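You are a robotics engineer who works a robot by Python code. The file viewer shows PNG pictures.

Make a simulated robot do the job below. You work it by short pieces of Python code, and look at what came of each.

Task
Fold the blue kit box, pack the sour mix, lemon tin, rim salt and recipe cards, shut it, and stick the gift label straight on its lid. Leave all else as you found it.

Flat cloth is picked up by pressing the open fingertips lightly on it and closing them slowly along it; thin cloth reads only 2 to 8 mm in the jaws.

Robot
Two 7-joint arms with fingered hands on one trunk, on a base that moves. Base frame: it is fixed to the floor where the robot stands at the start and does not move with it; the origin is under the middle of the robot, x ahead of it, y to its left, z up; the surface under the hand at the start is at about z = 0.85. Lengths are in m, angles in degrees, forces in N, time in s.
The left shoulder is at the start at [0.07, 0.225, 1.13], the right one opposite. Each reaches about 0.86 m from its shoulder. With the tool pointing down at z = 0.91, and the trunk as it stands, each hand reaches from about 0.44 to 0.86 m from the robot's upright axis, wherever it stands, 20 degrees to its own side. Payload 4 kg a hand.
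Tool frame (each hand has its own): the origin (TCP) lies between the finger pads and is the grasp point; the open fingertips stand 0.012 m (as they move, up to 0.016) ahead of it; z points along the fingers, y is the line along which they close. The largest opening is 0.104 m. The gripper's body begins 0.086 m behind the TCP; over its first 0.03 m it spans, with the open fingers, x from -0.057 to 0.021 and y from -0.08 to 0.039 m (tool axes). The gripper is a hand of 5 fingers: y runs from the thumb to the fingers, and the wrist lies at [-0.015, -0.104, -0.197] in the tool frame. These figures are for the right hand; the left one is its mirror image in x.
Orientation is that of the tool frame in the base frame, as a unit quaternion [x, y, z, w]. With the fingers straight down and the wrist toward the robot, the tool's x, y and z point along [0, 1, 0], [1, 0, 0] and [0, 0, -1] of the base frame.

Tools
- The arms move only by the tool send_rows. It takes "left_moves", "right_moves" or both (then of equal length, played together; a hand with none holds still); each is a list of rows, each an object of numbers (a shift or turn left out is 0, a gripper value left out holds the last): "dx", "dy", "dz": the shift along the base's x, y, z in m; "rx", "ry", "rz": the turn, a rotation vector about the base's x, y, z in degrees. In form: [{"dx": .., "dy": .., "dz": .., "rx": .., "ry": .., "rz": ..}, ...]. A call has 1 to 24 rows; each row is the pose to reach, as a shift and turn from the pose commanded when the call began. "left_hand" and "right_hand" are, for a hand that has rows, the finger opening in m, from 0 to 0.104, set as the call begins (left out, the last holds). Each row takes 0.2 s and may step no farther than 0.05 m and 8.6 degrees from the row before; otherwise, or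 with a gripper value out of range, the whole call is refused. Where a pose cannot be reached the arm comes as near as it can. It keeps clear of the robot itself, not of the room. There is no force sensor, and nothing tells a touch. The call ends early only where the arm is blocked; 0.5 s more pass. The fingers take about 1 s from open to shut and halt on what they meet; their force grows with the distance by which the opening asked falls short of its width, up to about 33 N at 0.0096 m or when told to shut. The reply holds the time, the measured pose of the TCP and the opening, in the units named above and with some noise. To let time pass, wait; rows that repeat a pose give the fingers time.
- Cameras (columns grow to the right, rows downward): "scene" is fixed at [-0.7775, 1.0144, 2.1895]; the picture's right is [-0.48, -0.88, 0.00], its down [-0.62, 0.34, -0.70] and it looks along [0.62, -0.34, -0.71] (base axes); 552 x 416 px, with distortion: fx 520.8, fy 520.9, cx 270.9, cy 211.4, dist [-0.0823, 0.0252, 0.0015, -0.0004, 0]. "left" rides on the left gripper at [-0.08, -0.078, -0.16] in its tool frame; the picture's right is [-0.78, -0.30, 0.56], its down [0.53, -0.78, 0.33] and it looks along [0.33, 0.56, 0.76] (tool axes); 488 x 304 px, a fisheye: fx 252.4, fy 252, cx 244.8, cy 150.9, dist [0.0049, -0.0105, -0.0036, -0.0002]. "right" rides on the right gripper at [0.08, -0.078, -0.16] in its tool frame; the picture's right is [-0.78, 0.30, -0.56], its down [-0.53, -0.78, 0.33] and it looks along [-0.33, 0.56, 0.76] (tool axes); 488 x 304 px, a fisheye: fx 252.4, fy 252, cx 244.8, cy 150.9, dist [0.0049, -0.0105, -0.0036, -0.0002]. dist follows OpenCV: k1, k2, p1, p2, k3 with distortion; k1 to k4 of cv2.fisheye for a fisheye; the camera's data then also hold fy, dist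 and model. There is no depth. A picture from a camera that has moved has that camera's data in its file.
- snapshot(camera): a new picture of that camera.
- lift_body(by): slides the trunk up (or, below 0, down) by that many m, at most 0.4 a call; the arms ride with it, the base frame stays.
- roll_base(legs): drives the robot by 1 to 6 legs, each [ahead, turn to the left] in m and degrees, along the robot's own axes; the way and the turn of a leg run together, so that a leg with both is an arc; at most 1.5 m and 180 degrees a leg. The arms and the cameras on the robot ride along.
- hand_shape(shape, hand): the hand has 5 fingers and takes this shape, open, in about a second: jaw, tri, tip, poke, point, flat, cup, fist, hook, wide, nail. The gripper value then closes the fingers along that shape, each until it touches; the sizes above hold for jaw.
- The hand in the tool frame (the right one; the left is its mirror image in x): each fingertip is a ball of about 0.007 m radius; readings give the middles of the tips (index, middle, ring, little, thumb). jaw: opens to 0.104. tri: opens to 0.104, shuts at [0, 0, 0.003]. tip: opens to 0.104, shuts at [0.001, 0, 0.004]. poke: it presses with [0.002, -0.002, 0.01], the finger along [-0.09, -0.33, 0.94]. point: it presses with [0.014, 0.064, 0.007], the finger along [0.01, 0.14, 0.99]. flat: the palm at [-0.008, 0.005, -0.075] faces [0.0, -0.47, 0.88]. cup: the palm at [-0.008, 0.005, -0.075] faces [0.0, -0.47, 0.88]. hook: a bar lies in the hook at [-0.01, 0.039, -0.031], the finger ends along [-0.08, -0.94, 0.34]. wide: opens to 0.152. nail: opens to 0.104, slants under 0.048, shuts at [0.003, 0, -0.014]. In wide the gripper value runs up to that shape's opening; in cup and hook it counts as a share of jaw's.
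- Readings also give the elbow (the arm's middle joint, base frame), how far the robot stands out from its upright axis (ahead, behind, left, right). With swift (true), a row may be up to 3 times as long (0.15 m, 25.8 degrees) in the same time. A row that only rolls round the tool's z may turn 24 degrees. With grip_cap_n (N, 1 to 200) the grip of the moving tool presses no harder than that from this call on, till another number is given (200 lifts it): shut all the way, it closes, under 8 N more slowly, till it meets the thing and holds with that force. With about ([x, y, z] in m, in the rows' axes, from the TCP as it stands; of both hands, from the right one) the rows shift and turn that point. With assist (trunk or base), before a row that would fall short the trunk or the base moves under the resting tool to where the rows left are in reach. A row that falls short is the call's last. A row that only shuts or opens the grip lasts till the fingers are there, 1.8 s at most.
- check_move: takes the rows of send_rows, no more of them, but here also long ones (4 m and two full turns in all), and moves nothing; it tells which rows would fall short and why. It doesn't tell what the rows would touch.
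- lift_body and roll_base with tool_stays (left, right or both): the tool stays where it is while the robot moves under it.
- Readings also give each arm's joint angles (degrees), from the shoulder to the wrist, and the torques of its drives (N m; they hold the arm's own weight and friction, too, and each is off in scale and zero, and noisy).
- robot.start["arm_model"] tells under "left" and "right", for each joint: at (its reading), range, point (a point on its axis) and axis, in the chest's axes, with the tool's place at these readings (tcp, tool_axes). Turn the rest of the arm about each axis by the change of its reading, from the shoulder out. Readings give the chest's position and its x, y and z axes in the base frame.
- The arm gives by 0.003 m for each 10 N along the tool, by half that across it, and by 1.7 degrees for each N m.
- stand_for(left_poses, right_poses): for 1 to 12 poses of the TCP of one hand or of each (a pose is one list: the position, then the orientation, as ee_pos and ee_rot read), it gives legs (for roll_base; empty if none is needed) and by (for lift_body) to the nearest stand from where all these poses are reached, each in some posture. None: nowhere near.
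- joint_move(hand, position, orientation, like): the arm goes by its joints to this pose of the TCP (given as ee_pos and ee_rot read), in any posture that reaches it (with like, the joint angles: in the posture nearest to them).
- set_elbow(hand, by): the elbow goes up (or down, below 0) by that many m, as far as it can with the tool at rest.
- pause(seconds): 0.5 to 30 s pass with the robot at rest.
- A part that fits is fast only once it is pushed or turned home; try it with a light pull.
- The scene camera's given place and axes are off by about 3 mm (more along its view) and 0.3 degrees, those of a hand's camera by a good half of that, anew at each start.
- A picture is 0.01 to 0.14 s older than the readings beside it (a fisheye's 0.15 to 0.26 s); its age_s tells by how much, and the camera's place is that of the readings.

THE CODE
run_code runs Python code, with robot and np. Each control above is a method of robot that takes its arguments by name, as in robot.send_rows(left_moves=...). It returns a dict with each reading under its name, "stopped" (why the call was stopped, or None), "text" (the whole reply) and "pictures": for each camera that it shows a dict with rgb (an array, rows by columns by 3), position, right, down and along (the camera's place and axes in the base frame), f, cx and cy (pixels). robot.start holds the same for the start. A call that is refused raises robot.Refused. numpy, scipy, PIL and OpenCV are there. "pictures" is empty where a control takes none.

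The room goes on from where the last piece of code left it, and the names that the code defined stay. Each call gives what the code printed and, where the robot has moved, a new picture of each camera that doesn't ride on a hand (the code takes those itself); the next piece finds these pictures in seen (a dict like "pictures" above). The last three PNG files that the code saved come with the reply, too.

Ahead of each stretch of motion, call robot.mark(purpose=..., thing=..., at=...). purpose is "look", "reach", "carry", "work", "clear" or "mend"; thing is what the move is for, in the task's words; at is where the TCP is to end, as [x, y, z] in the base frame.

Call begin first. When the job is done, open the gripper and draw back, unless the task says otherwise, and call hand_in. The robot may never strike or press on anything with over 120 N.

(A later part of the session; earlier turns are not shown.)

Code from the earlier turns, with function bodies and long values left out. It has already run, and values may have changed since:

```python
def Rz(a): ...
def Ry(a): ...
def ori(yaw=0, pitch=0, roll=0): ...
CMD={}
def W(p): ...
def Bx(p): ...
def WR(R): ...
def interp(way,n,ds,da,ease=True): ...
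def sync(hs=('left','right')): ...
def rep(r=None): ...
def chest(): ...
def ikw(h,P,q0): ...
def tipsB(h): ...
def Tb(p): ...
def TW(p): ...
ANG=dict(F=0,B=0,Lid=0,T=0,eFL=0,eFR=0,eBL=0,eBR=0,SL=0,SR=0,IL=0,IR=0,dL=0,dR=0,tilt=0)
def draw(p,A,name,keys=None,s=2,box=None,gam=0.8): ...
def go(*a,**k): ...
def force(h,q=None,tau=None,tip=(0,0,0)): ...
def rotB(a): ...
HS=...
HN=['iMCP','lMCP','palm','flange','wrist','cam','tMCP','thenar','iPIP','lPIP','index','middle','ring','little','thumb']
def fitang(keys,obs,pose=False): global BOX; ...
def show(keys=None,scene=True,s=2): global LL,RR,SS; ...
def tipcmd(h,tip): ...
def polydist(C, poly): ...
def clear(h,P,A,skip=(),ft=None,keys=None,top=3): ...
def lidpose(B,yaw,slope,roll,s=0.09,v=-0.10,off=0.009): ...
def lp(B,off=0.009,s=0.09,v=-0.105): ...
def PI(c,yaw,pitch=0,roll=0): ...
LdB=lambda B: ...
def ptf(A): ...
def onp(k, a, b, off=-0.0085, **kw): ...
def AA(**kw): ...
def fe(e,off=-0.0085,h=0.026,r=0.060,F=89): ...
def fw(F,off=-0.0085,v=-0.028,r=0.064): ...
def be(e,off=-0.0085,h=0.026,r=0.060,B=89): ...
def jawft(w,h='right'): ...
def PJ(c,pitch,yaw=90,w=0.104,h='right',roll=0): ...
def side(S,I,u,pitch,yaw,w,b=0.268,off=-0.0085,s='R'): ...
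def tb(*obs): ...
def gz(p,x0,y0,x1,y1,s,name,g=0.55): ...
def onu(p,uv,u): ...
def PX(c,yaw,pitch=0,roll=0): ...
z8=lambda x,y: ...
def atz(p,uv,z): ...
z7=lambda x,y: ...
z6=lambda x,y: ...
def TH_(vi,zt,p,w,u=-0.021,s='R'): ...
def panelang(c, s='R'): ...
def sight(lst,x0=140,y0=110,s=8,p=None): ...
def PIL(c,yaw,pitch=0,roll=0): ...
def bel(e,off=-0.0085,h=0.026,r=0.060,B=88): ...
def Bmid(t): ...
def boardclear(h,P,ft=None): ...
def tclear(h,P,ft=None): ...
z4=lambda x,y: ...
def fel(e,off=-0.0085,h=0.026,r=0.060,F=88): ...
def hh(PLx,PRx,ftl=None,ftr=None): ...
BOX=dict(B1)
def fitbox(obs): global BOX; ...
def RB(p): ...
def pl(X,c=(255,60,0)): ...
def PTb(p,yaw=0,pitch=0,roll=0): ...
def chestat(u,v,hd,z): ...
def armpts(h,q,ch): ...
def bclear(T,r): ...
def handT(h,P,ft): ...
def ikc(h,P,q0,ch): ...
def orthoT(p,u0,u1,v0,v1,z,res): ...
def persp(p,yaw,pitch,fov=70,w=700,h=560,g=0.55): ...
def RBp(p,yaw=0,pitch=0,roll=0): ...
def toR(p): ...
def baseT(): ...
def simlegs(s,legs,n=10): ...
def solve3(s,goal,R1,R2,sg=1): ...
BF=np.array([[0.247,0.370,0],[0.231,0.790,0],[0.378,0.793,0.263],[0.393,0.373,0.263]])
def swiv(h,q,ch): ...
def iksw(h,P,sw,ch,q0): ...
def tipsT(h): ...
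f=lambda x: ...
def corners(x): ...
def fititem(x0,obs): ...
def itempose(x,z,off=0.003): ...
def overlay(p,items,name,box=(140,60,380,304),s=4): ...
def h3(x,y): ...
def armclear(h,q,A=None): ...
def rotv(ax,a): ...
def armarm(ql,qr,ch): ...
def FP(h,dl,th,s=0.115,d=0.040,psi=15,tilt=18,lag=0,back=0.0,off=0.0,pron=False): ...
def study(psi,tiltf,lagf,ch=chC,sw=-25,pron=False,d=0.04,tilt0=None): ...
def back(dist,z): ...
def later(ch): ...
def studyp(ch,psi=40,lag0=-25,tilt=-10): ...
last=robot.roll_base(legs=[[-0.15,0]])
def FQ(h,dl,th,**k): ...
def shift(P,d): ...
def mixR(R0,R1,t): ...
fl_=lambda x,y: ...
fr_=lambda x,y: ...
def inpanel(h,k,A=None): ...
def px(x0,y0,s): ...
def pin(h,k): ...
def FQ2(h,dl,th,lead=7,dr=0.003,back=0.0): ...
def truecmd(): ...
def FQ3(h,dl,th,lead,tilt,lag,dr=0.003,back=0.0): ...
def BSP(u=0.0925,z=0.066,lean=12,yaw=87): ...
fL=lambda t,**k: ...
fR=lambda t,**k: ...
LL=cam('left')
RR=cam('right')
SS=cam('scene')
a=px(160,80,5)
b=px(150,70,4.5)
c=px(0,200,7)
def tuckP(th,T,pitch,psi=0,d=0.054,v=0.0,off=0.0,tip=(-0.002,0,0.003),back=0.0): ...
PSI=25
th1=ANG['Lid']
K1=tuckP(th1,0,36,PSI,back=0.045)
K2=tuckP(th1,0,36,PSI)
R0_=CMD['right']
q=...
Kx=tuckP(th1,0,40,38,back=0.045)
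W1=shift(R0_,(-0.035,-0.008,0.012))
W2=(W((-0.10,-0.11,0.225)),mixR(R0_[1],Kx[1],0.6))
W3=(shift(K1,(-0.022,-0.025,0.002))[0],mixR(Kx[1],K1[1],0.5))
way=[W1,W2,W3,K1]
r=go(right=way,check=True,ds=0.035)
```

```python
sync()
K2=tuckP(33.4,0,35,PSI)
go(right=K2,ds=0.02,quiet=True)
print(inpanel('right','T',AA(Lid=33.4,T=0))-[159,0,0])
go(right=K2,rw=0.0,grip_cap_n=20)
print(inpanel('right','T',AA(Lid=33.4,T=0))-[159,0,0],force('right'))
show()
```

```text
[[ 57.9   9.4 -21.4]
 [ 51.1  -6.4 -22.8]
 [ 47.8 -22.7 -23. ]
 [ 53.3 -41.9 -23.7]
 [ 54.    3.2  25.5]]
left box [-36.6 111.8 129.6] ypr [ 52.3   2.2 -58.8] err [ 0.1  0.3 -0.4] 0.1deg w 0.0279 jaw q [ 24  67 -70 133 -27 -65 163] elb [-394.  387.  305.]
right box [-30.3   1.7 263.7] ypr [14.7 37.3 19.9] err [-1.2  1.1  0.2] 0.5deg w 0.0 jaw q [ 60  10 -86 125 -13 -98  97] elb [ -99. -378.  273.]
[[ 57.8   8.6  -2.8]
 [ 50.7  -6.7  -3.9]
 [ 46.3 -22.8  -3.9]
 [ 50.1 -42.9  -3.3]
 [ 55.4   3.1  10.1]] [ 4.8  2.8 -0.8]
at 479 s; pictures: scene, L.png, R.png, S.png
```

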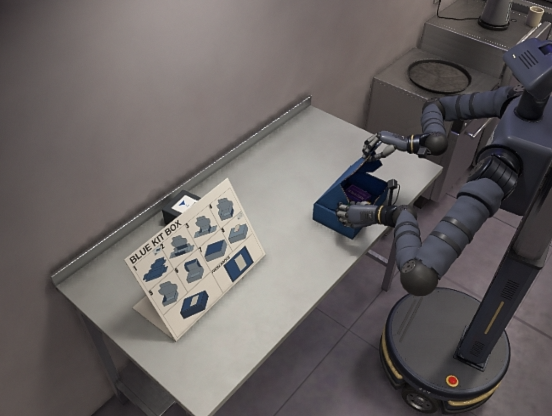

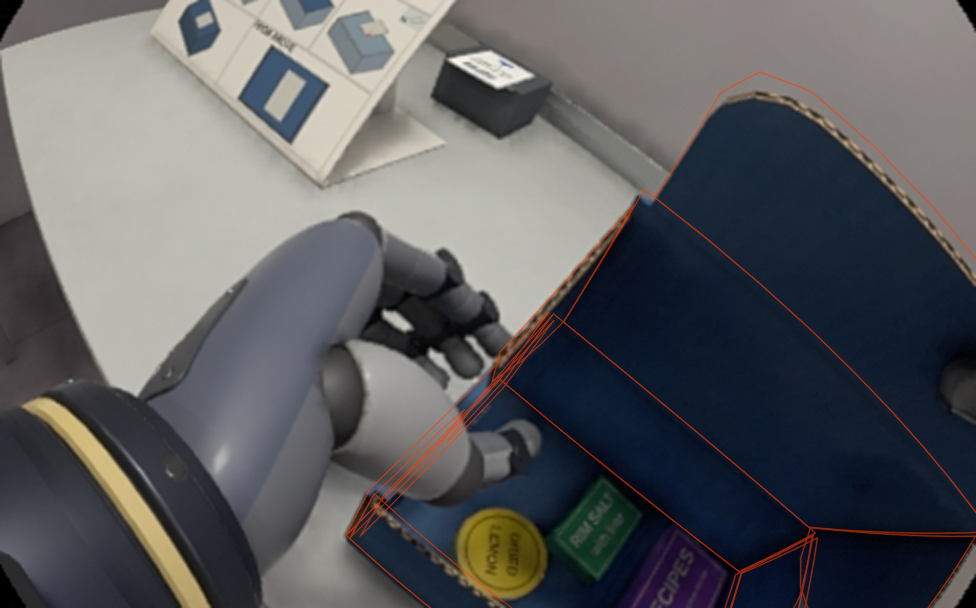

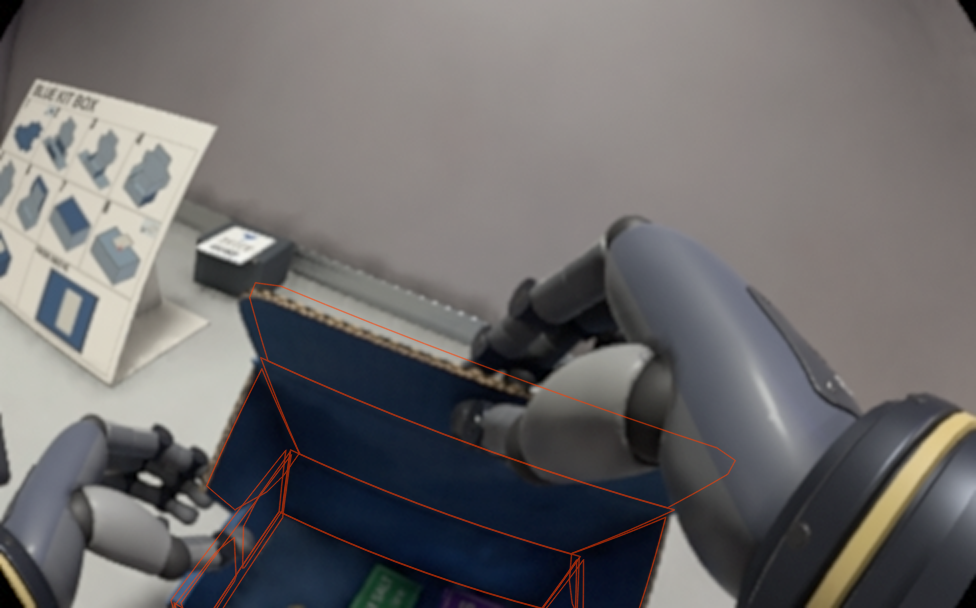

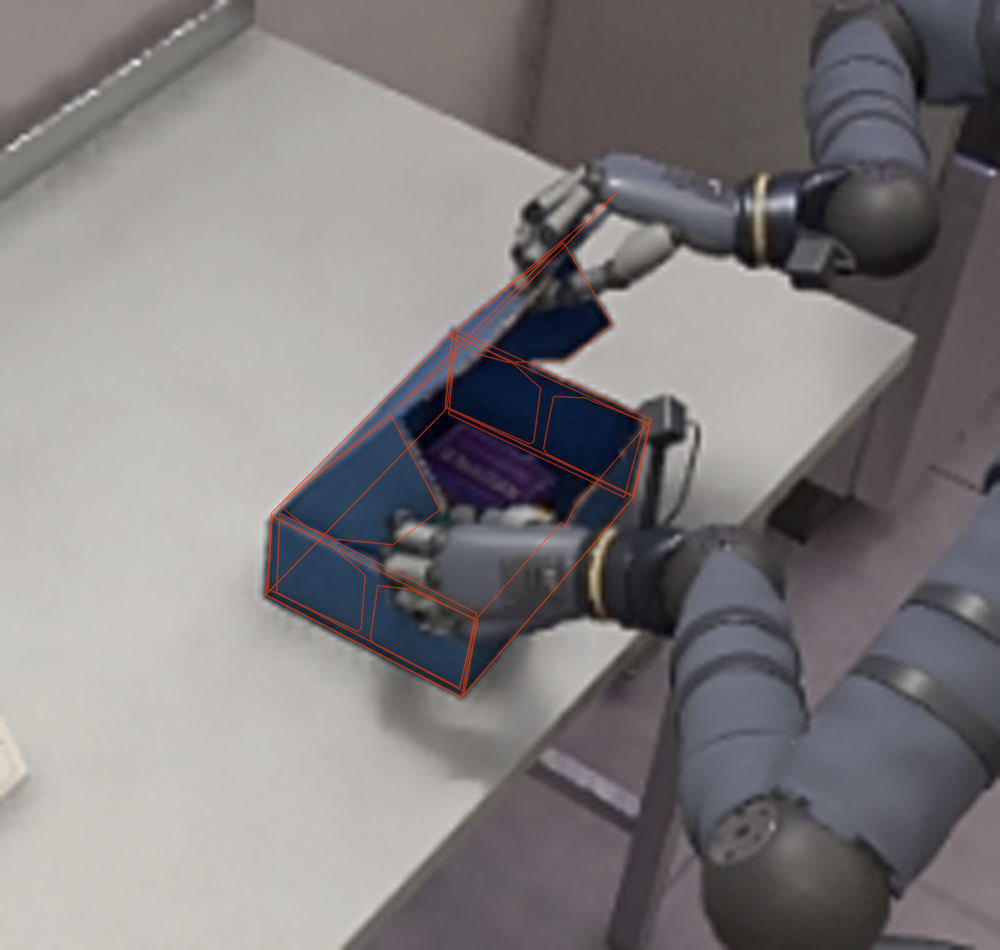

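```python
show(); rep()
```

```text
left box [-36.6 111.8 129.6] ypr [ 52.3   2.2 -58.8] err [ 0.1  0.3 -0.4] 0.1deg w 0.0279 jaw q [ 24  67 -70 133 -27 -65 163] elb [-394.  387.  305.]
right box [-30.3   1.7 263.7] ypr [14.7 37.3 19.9] err [-1.2  1.1  0.2] 0.5deg w 0.0 jaw q [ 60  10 -86 125 -13 -98  97] elb [ -99. -378.  273.]
at 479 s; pictures: L.png, R.png, S.png
```

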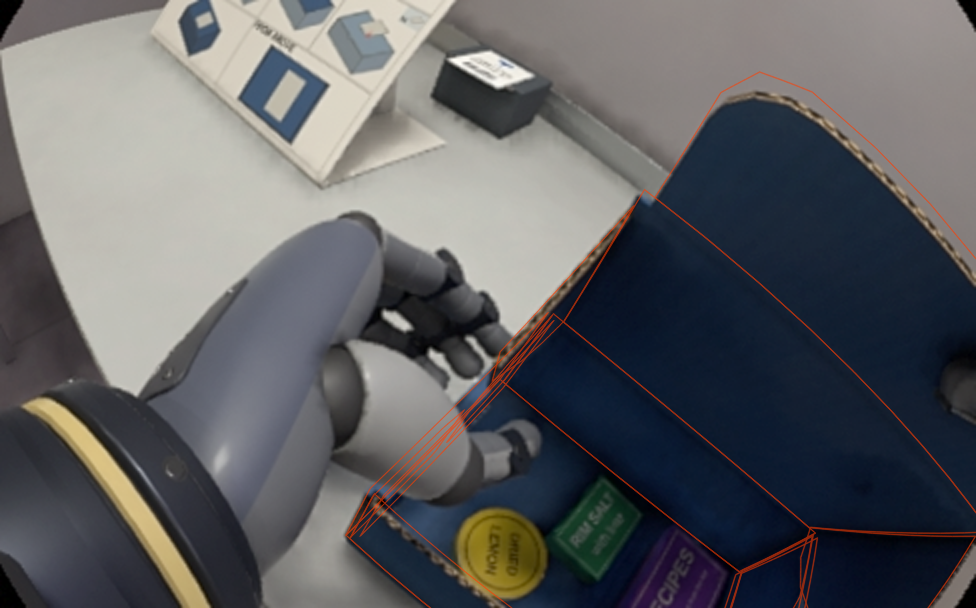

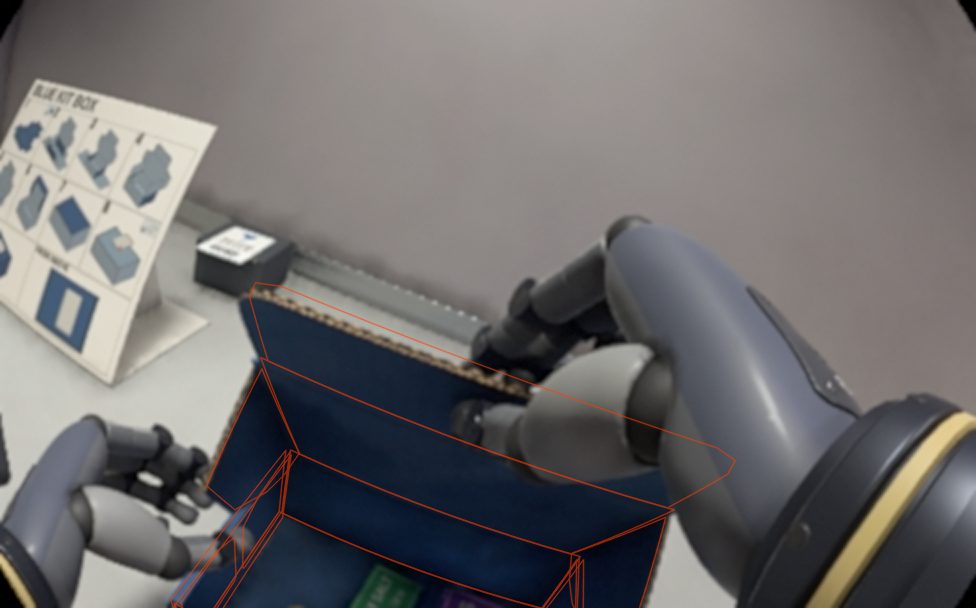

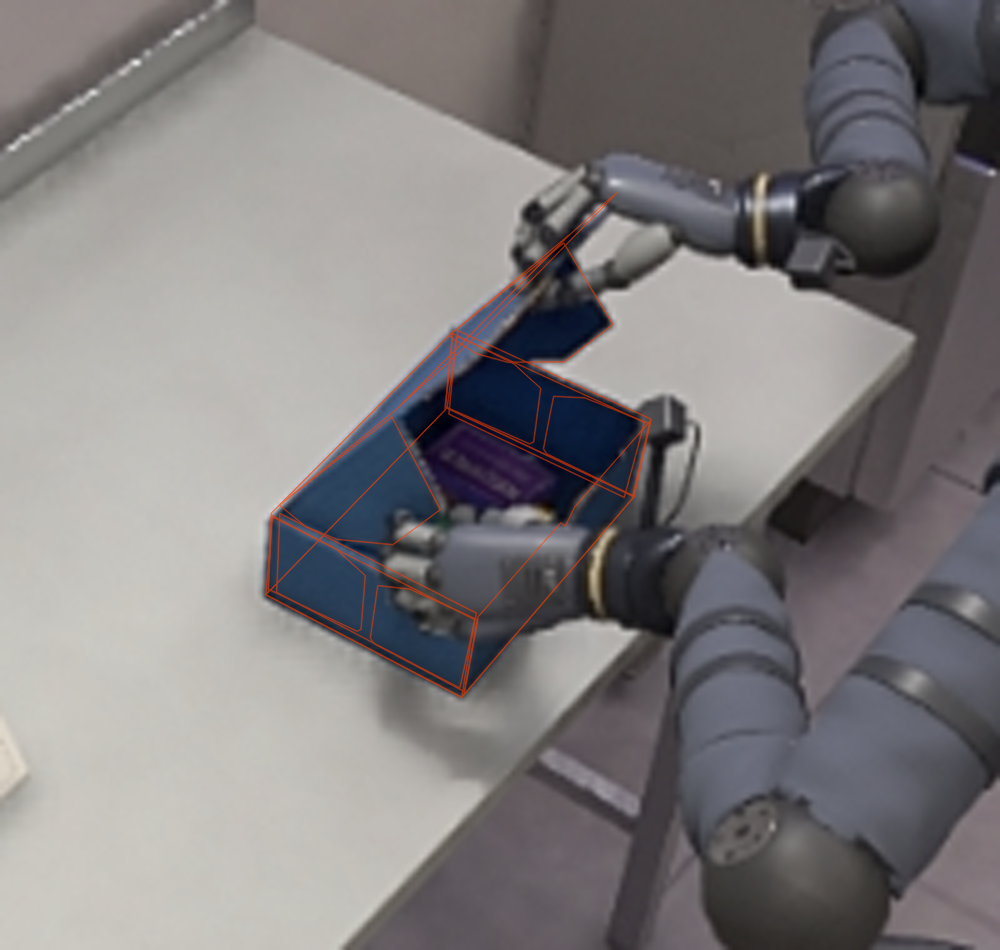

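```python
print(HN,HS)
print((Rz(BOX['th']).T@CMD['left'][1]).round(2)); print(tipsB('left'))
print([ (Bx(TW(p))*1000).round() for p in BF])
print(Bx(chest()[0]))
def BSL(u=0.0925,z=0.066,lean=8,yaw=-87,v=0.0):
    R=WR(Ry(lean)@ori(yaw,0,0));return (W((u,v,z))-R@[-0.003,0,0.003],R)
for lean in (0,8,15):
    P=BSL(lean=lean)
    print(lean,(Rz(BOX['th']).T@P[1])[:,2].round(2),clear('left',P,dict(ANG,Lid=42),ft=jawft(0.09,'left'),top=6))
```

```text
['iMCP', 'lMCP', 'palm', 'flange', 'wrist', 'cam', 'tMCP', 'thenar', 'iPIP', 'lPIP', 'index', 'middle', 'ring', 'little', 'thumb'] [((0.008, 0.03, -0.075), 0.013), ((-0.046, 0.02, -0.08), 0.012), ((-0.015, -0.005, -0.095), 0.033), ((-0.015, -0.05, -0.125), 0.04), ((-0.015, -0.104, -0.197), 0.05), ((0.085, -0.085, -0.17), 0.028), ((0, -0.047, -0.057), 0.014), ((0.002, -0.04, -0.085), 0.022), ((0.005, 0.055, -0.04), 0.01), ((-0.045, 0.03, -0.05), 0.01)]
[[-0.41  0.58  0.7 ]
 [ 0.32  0.81 -0.49]
 [-0.86  0.02 -0.52]]
[[-20.7 124.3 133.9]
 [-27.4 129.8 118. ]
 [-35.4 136.4 106.8]
 [-50.  149.  100.6]
 [-46.6  93.2 127.6]]
[array([117., 362.,   0.]), array([125., 782.,   0.]), array([272., 777., 263.]), array([263., 357., 263.])]
[-0.4804 -0.1452  0.4376]
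0 [ 0.  0. -1.] [(-1, 'index', 'B'), (0, 'thumb', 'B'), (5, 'thumb', 'Lid'), (6, 'index', 'Lid'), (14, 'cam', 'T'), (15, 'iPIP', 'Lid')]
8 [-0.14  0.   -0.99] [(-1, 'index', 'B'), (0, 'thumb', 'B'), (5, 'thumb', 'Lid'), (6, 'index', 'Lid'), (16, 'middle', 'B'), (19, 'iPIP', 'Lid')]
15 [-0.26  0.   -0.97] [(-1, 'index', 'B'), (0, 'thumb', 'B'), (5, 'thumb', 'Lid'), (6, 'index', 'Lid'), (16, 'middle', 'B'), (21, 'middle', 'Lid')]
at 479 s; pictures: none, as the robot has not moved
```

```python
def simpath(h,way,A=None,ft=None,other=None,q0=None,qo=None,ds=0.045,da=8,skip=(),ch=None):
    ch=ch or chest();A=A or ANG;q=np.array(last[h+'_joint angles']) if q0 is None else q0;o='right' if h=='left' else 'left'
    qo=np.array(last[o+'_joint angles']) if qo is None else qo;other=other or CMD[o]
    n=interp(way,None,ds,da);ps=interp(way,n,ds,da)
    for P in ps:
        q,e,ea=ikw(h,P,q) if ch is None else ikc(h,P,q,ch)
        T,r,el=armpts(h,q,ch);Th,rh=handT(h,P,ft)
        hhh=hh(P,other,ft,None) if h=='left' else hh(other,P,None,ft)
        print((Bx(P[0])*1000).round(),q.round().astype(int),'e%.0f'%(e*1000),clear(h,P,A,skip=skip,ft=ft,top=1)[0],'arm',armclear(h,q,A),'brd',min(bclear(T,r),bclear(Th,rh)),'hh',hhh[0],'aa',armarm(q,qo,ch) if h=='left' else armarm(qo,q,ch))
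    return q
P0=CMD['left'];Pb=BSL(u=0.105,z=0.07,lean=8)
P1=shift(P0,(-0.035,0.008,0.004))
P2=(W((-0.075,0.185,0.15)),mixR(P0[1],Pb[1],0.12))
P3=(W((0.02,0.21,0.17)),mixR(P0[1],Pb[1],0.55))
P4=(W((0.115,0.14,0.15)),mixR(P0[1],Pb[1],0.9))
P5=(W((0.125,0.03,0.115)),Pb[1])
qL=simpath('left',[P0,P1,P2,P3,P4,P5,Pb],dict(ANG,Lid=42),ft=jawft(0.06,'left'))
```

```text
[-65. 118. 133.] [ 21  71 -71 136 -31 -66 167] e0 (17, 'index', 'dL') arm (167, 'T') brd 280 hh 71 aa 171
[-73. 135. 138.] [ 19  77 -70 136 -34 -59 169] e0 (32, 'index', 'dL') arm (179, 'T') brd 273 hh 86 aa 195
[-74. 155. 143.] [  0  81 -49 135 -36 -48 169] e0 (39, 'thumb', 'dL') arm (188, 'T') brd 261 hh 107 aa 223
[-75. 176. 148.] [-37  82  -9 132 -39 -36 169] e0 (51, 'thumb', 'dL') arm (202, 'T') brd 250 hh 130 aa 254
[-70. 186. 151.] [-48  81   6 129 -41 -27 167] e0 (57, 'thumb', 'dL') arm (207, 'T') brd 240 hh 144 aa 270
[-60. 189. 153.] [-46  81   6 126 -44 -19 168] e0 (56, 'thumb', 'dL') arm (205, 'T') brd 230 hh 152 aa 270
[-50. 191. 155.] [-39  81   4 122 -47 -11 168] e0 (57, 'thumb', 'dL') arm (204, 'T') brd 220 hh 162 aa 269
[-40. 194. 157.] [-30  79  -1 118 -50  -2 166] e0 (60, 'thumb', 'dL') arm (204, 'T') brd 210 hh 172 aa 267
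[-29. 197. 160.] [-19  77  -7 113 -52   8 163] e0 (64, 'thumb', 'dL') arm (205, 'T') brd 200 hh 182 aa 265
[-18. 200. 162.] [ -9  74 -11 108 -55  19 161] e0 (71, 'index', 'Lid') arm (206, 'T') brd 191 hh 194 aa 261
[ -7. 203. 164.] [  1  71 -15 103 -58  29 158] e0 (71, 'index', 'Lid') arm (208, 'T') brd 183 hh 196 aa 256
[  4. 206. 167.] [ 10  67 -19  98 -60  40 154] e0 (73, 'index', 'Lid') arm (213, 'T') brd 175 hh 196 aa 250
[ 16. 209. 169.] [ 19  63 -22  92 -62  50 149] e0 (75, 'index', 'Lid') arm (218, 'T') brd 166 hh 197 aa 243
[ 30. 203. 168.] [ 28  59 -26  86 -66  58 145] e0 (69, 'index', 'Lid') arm (215, 'T') brd 162 hh 193 aa 234
[ 44. 193. 165.] [ 35  54 -30  81 -69  65 141] e0 (62, 'index', 'Lid') arm (207, 'T') brd 159 hh 188 aa 226
[ 58. 182. 162.] [ 41  50 -33  76 -72  71 137] e0 (57, 'index', 'Lid') arm (195, 'T') brd 160 hh 182 aa 217
[ 71. 172. 159.] [ 47  46 -36  70 -75  76 132] e0 (55, 'index', 'Lid') arm (183, 'T') brd 155 hh 177 aa 209
[ 84. 163. 156.] [ 52  41 -39  64 -77  81 126] e0 (56, 'index', 'Lid') arm (168, 'T') brd 148 hh 174 aa 200
[ 97. 153. 154.] [ 57  37 -42  58 -80  85 121] e0 (59, 'index', 'Lid') arm (152, 'T') brd 136 hh 172 aa 192
[109. 144. 151.] [ 61  32 -45  51 -82  88 115] e0 (62, 'index', 'Lid') arm (137, 'T') brd 125 hh 172 aa 184
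[116. 125. 145.] [ 64  28 -47  47 -84  89 112] e0 (61, 'index', 'Lid') arm (117, 'T') brd 127 hh 164 aa 177
[119.  93. 135.] [ 64  25 -49  47 -86  88 111] e0 (48, 'thumb', 'Lid') arm (93, 'T') brd 144 hh 153 aa 169
[122.  63. 126.] [ 65  21 -51  46 -88  88 110] e0 (44, 'thumb', 'Lid') arm (70, 'T') brd 167 hh 127 aa 159
[125.  34. 116.] [ 65  17 -53  43 -89  87 109] e0 (41, 'index', 'B') arm (49, 'T') brd 194 hh 104 aa 148
[117.  16.  95.] [ 63  16 -54  45 -90  85 109] e0 (23, 'index', 'B') arm (30, 'T') brd 210 hh 83 aa 145
[108.   0.  73.] [ 61  15 -55  47 -91  82 110] e0 (11, 'index', 'B') arm (12, 'T') brd 224 hh 65 aa 143
at 479 s; pictures: none, as the robot has not moved
```

```python
robot.mark(purpose='reach',thing='back wall of the blue kit box',at=[float(x) for x in P5[0]])
P5=(W((0.125,0.02,0.11)),Pb[1])
Rw=[tuckP(38,0,40,25),tuckP(43,0,46,25)]
go(left=[P1,P2,P3,P4,P5],right=Rw,check=True)
```

```text
24 rows; every row is in reach
left fingertips at the last pose, as now bent (base frame): [[0.37, 0.159, 0.96], [0.385, 0.166, 0.956], [0.399, 0.174, 0.958], [0.415, 0.18, 0.968], [0.357, 0.198, 0.959]]
right fingertips at the last pose, as now bent (base frame): [[0.204, 0.096, 1.092], [0.216, 0.083, 1.088], [0.226, 0.069, 1.085], [0.231, 0.05, 1.088], [0.2, 0.087, 1.082]]
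at 479 s; pictures: scene
```

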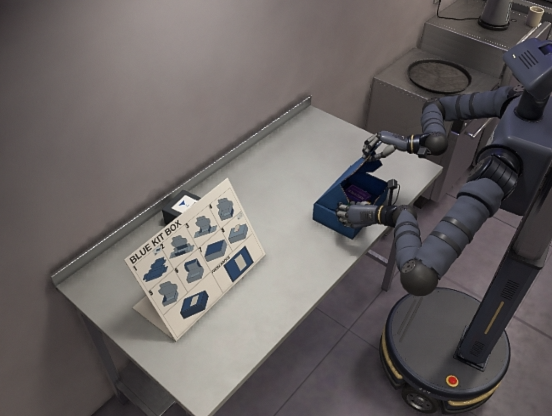

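```python
go(left=[P1,P2,P3,P4,P5],right=Rw,lw=0.07)
ANG['Lid']=43;ANG['T']=0
show(); print(force('right'))
print(armclear('left',np.array(last['left_joint angles'])))
```

```text
left box [126.3  19.4 110.9] ypr [-87.   -0.2  -7.9] err [ 1.3 -0.6  0.9] 0.2deg w 0.0693 jaw q [ 67  16 -58  43 -86  85 109] elb [-143.  190.  320.]
right box [-58.3   0.4 241.9] ypr [18.4 48.4 16.9] err [ 0.1 -0.2 -0.1] 0.4deg w 0.0 jaw q [  55    9  -96  124  -33 -100   98] elb [-120. -371.  249.]
[ 2.6  1.  -0. ]
(49, 'T')
at 484 s; pictures: scene, L.png, R.png, S.png
```

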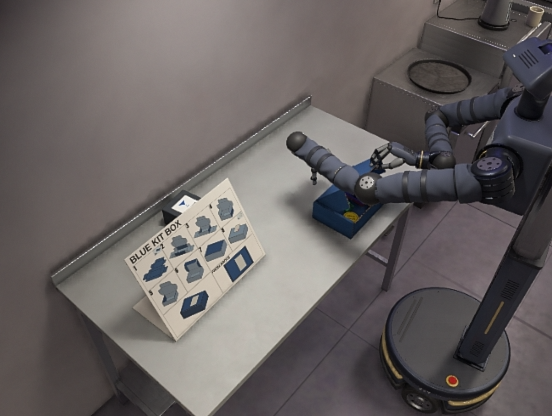

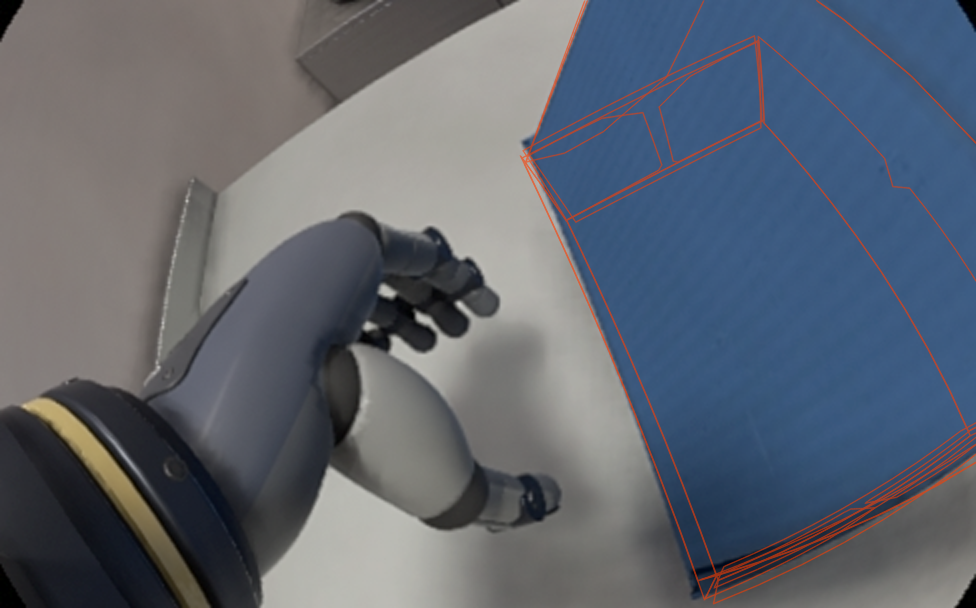

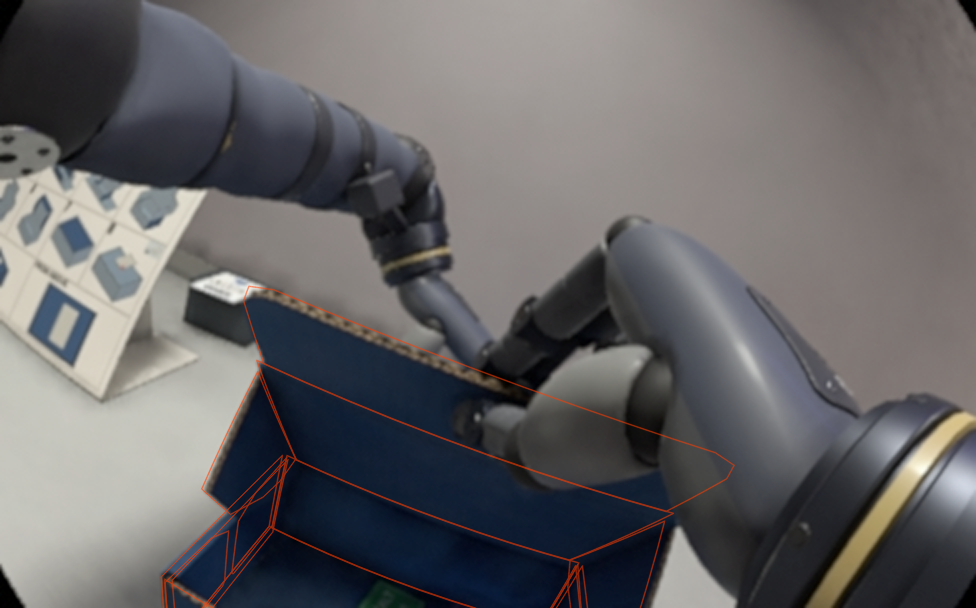

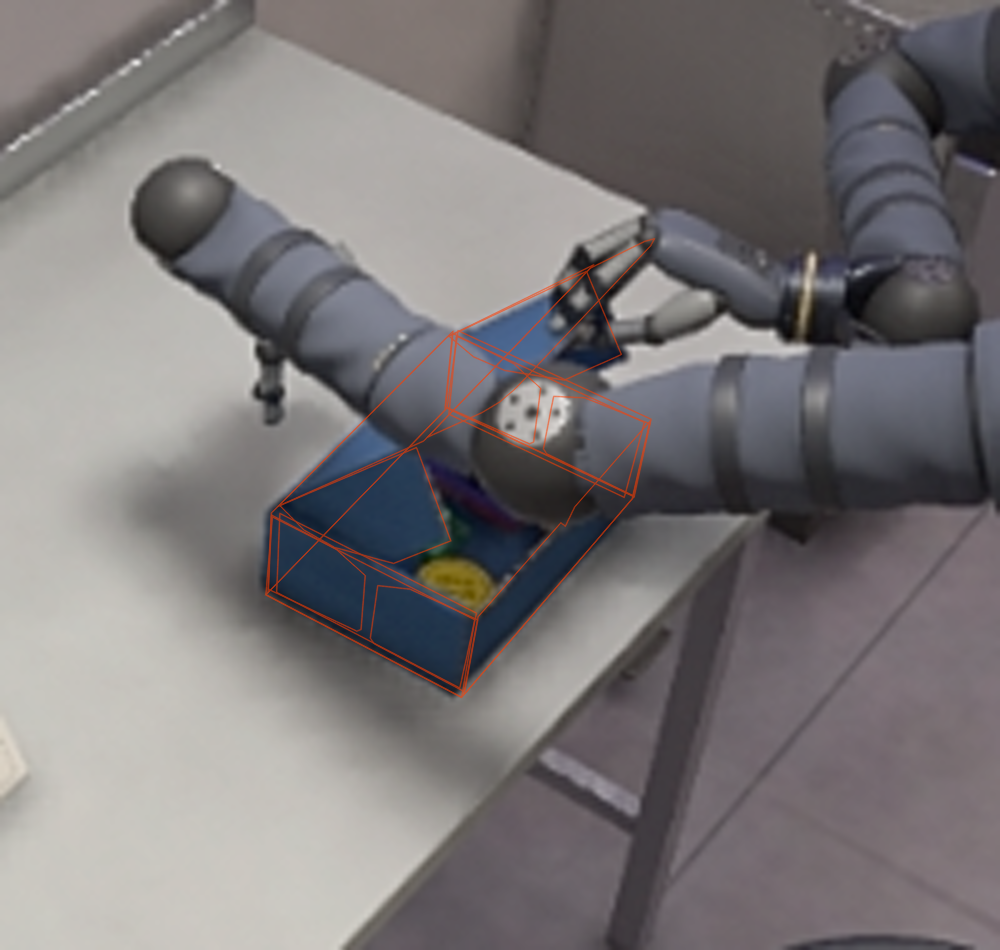

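```python
draw(LL,ANG,'a.png',['B','SL','SR'],8,(240,50,320,130),0.7)
draw(LL,ANG,'b.png',['B','SL','SR'],8,(320,250,400,304),0.7)
print(Bx(LL['position']))
```

```text
[0.0647 0.0956 0.2817]
at 484 s; pictures: a.png, b.png
```

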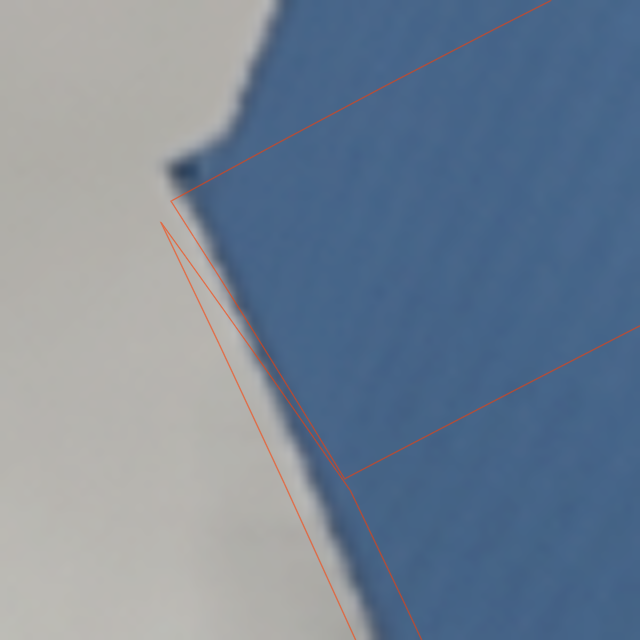

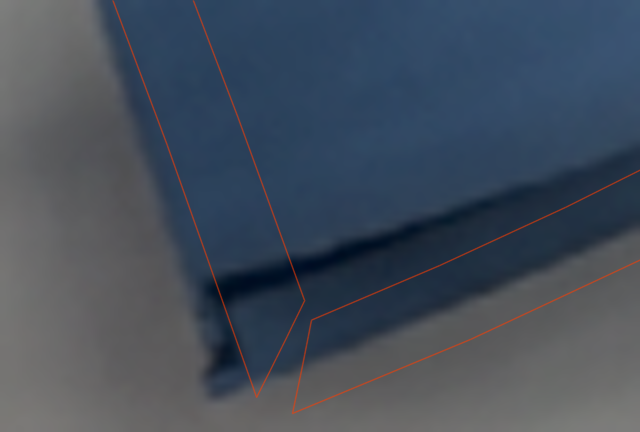

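```python
a=px(240,50,8);b=px(320,250,8)
for f,uv in [(a,(165,162)),(a,(232,135)),(a,(300,480)),(a,(372,635)),(b,(97,2)),(b,(200,290)),(b,(208,397)),(b,(640,228)),(b,(225,285))]:
    print(uv,atz(LL,f(*uv),0.080))
gz(RR,60,130,360,304,4,'a.png',0.55)
draw(RR,ANG,'b.png',['B','SL','SR','F','Lid'],4,(60,130,360,304),0.55)
```

```text
(165, 162) [  79.3 -132.    80. ]
(232, 135) [  68.6 -130.1   80. ]
(300, 480) [ 81.7 -66.2  80. ]
(372, 635) [ 81.7 -39.9  80. ]
(97, 2) [85.3 79.2 80. ]
(200, 290) [ 85.5 109.9  80. ]
(208, 397) [ 88.1 120.4  80. ]
(640, 228) [ 44.7 122.1  80. ]
(225, 285) [ 83.1 110.4  80. ]
at 484 s; pictures: a.png, b.png
```

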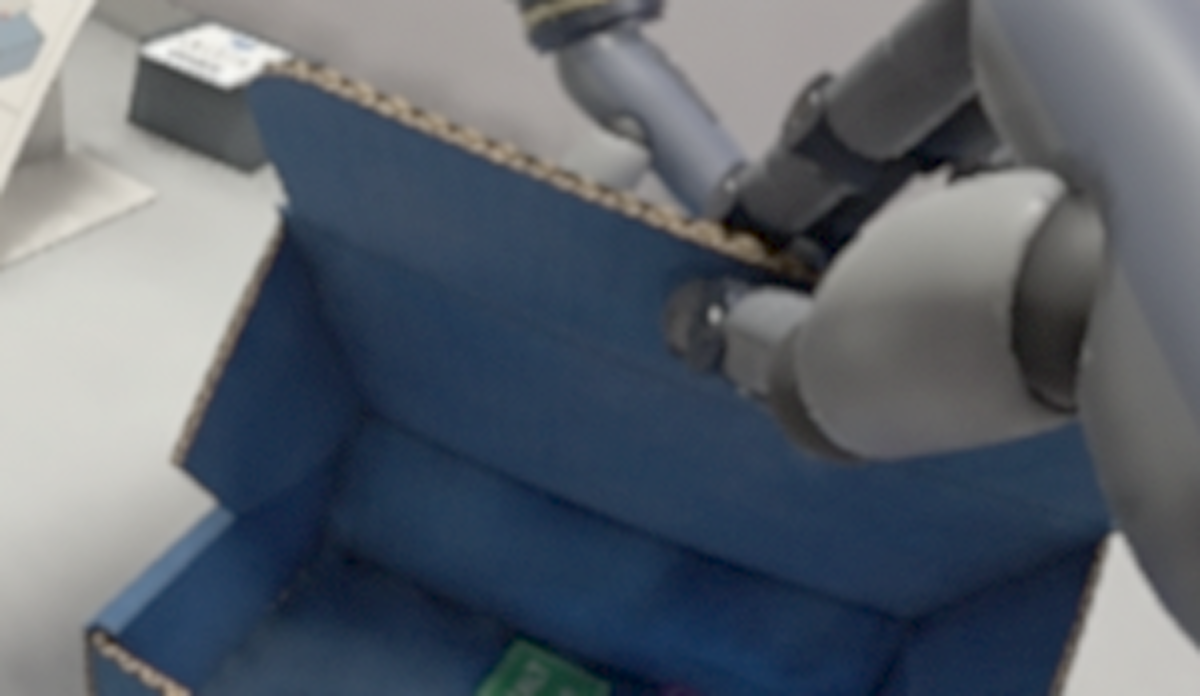

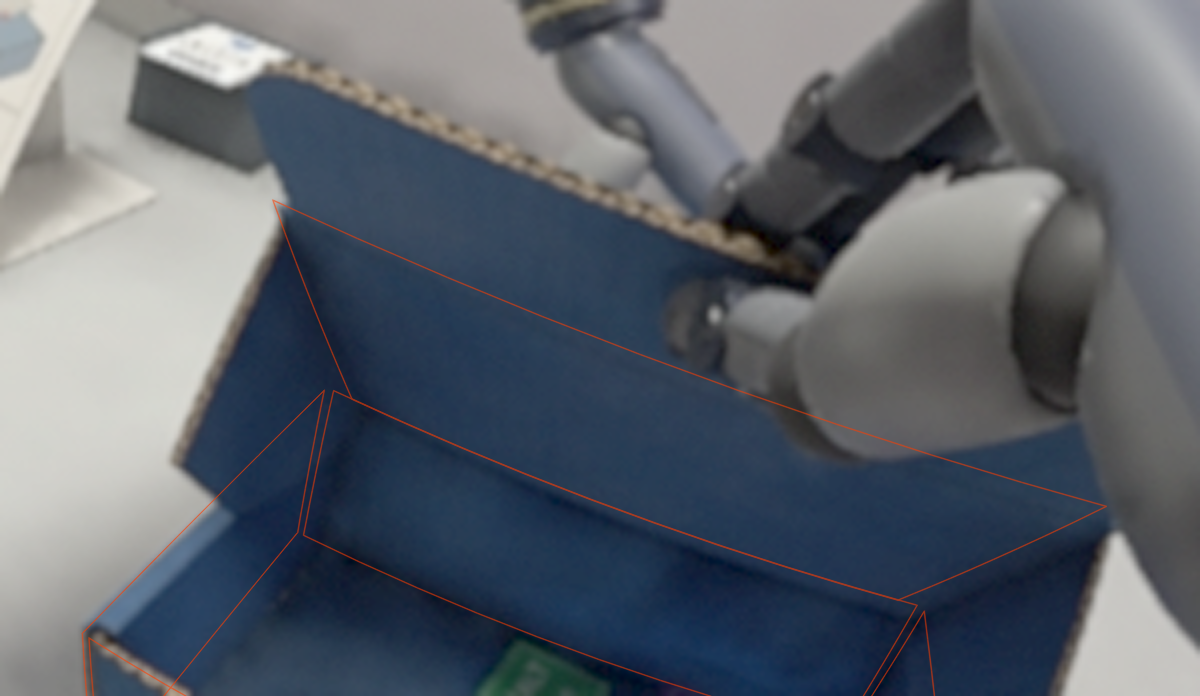

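```python
BOX={'O':W((-0.001,-0.003,0)),'th':BOX['th']-1.2};ANG['B']=89
print(pin('right','T'))
Pb=BSL(u=0.0912,z=0.066,lean=8);Pa=BSL(u=0.103,z=0.072,lean=8)
qL=simpath('left',[CMD['left'],Pa,Pb],ft=last['left_fingertips'],ds=0.02)
```

```text
[array([212.1,   3.5,  -5.4]), array([212.3,   3.7,  -5.3])]
[120.  18. 100.] [ 65  16 -59  44 -86  84 109] e0 (29, 'index', 'B') arm (43, 'T') brd 213 hh 109 aa 150
[113.   9.  87.] [ 64  16 -59  46 -86  82 109] e0 (18, 'index', 'B') arm (33, 'T') brd 221 hh 96 aa 149
[106.   0.  75.] [ 62  16 -59  48 -87  81 110] e0 (10, 'index', 'B') arm (22, 'T') brd 230 hh 84 aa 147
[95.  0. 69.] [ 60  18 -60  52 -87  80 112] e0 (-1, 'index', 'B') arm (20, 'T') brd 233 hh 75 aa 152
at 484 s; pictures: none, as the robot has not moved
```

```python
ANG['Lid']=41.6
robot.mark(purpose='reach',thing='back wall of the blue kit box',at=[float(x) for x in Pb[0]])
go(left=[Pa,Pb],ds=0.025,quiet=True)
V0=0.003
Rw=[tuckP(42,8,56,25,v=V0),tuckP(42,30,68,25,v=V0)]
robot.mark(purpose='work',thing='tuck flap of the lid',at=[float(x) for x in Rw[-1][0]])
go(right=Rw,ds=0.012,da=4)
ANG.update(Lid=42,T=30);show();print(force('right'),force('left'),pin('right','T'))
```

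```text
left box [94.1  0.2 71.9] ypr [-87.1  -0.3  -7.8] err [-0.5  0.   3.3] 0.2deg w 0.0692 jaw q [ 60  19 -60  53 -87  80 113] elb [-163.  199.  288.]
right box [-80.2   4.8 218.2] ypr [23.3 69.8  9. ] err [-4.1  1.2  0.5] 0.2deg w 0.0 jaw q [  44    9 -104  113  -67  -95   97] elb [-154. -375.  195.]
[ 6.5  1.4 -0. ] [-1.2 -1.6 -1.2] [array([217.9,   6. ,   0.8]), array([213.8,   4.8,  -0. ])]
at 487 s; pictures: scene, L.png, R.png, S.png
```

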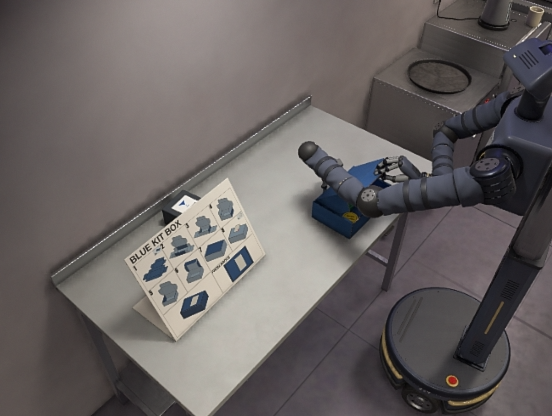

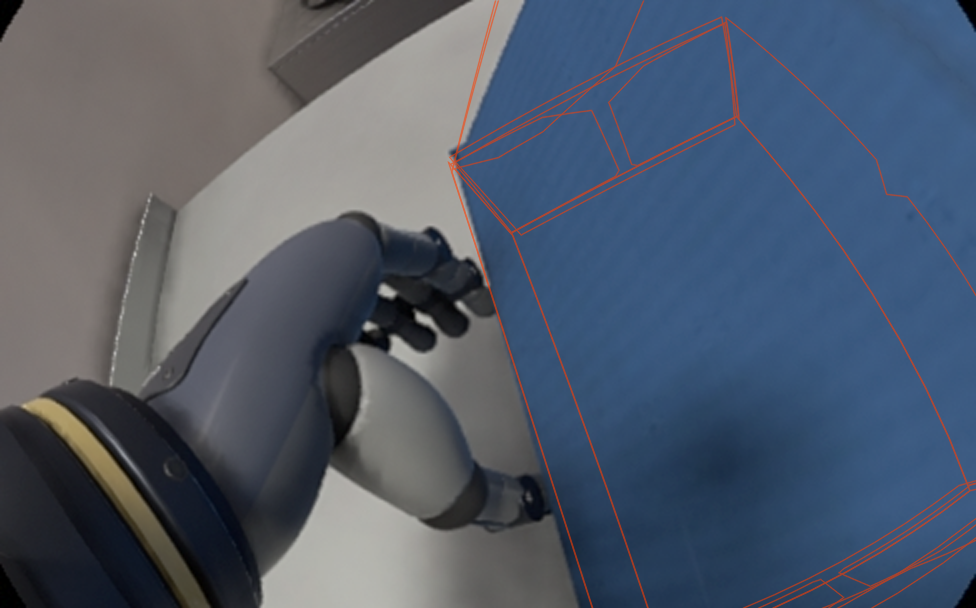

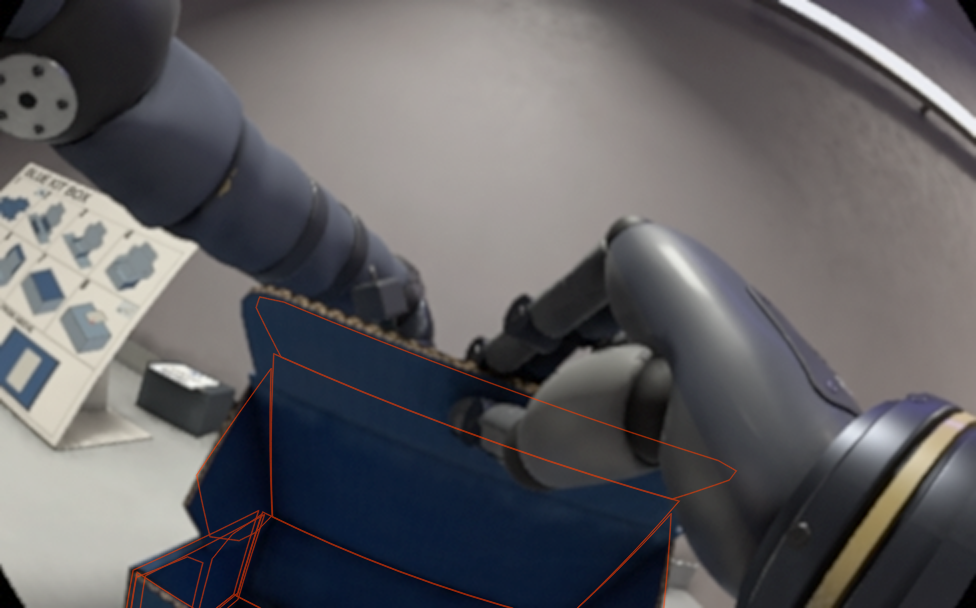

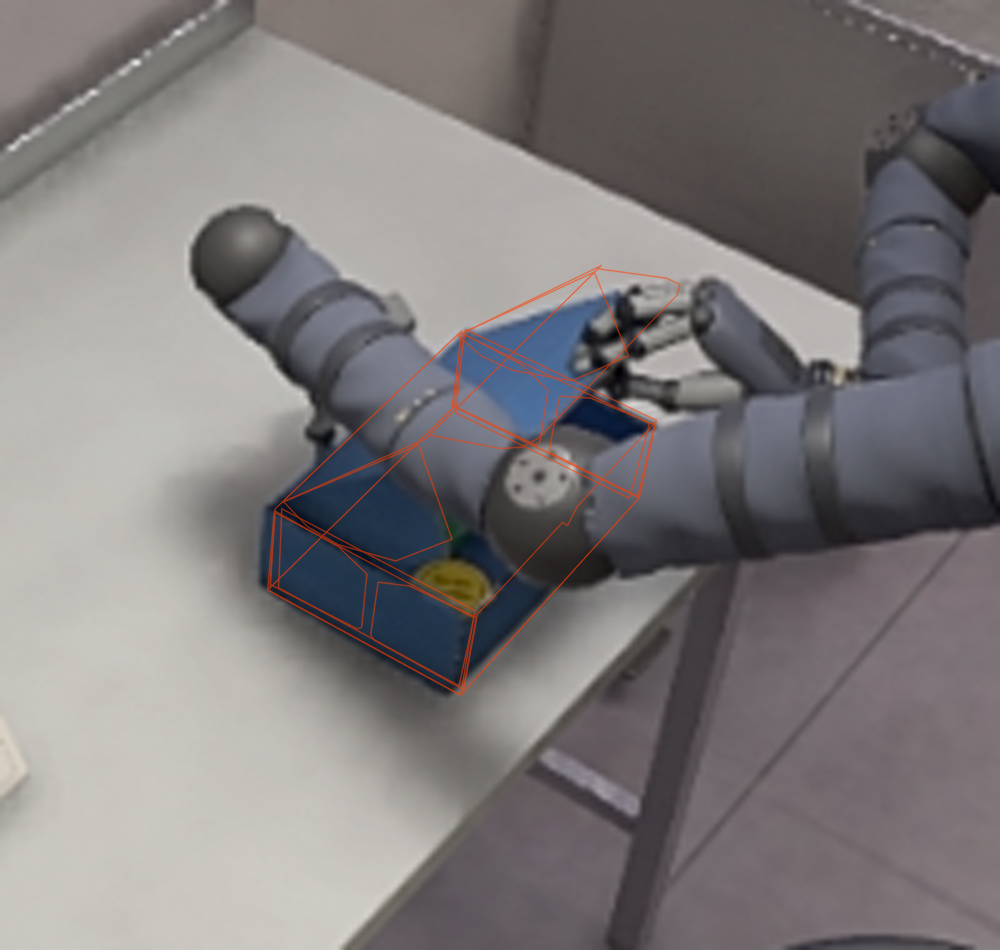

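```python
gz(RR,40,130,360,304,4,'a.png',0.5)
gz(LL,200,0,488,304,3,'b.png',0.8)
gz(SS,300,140,420,250,8,'c.png',0.7)
```

```text
at 487 s; pictures: a.png, b.png, c.png
```

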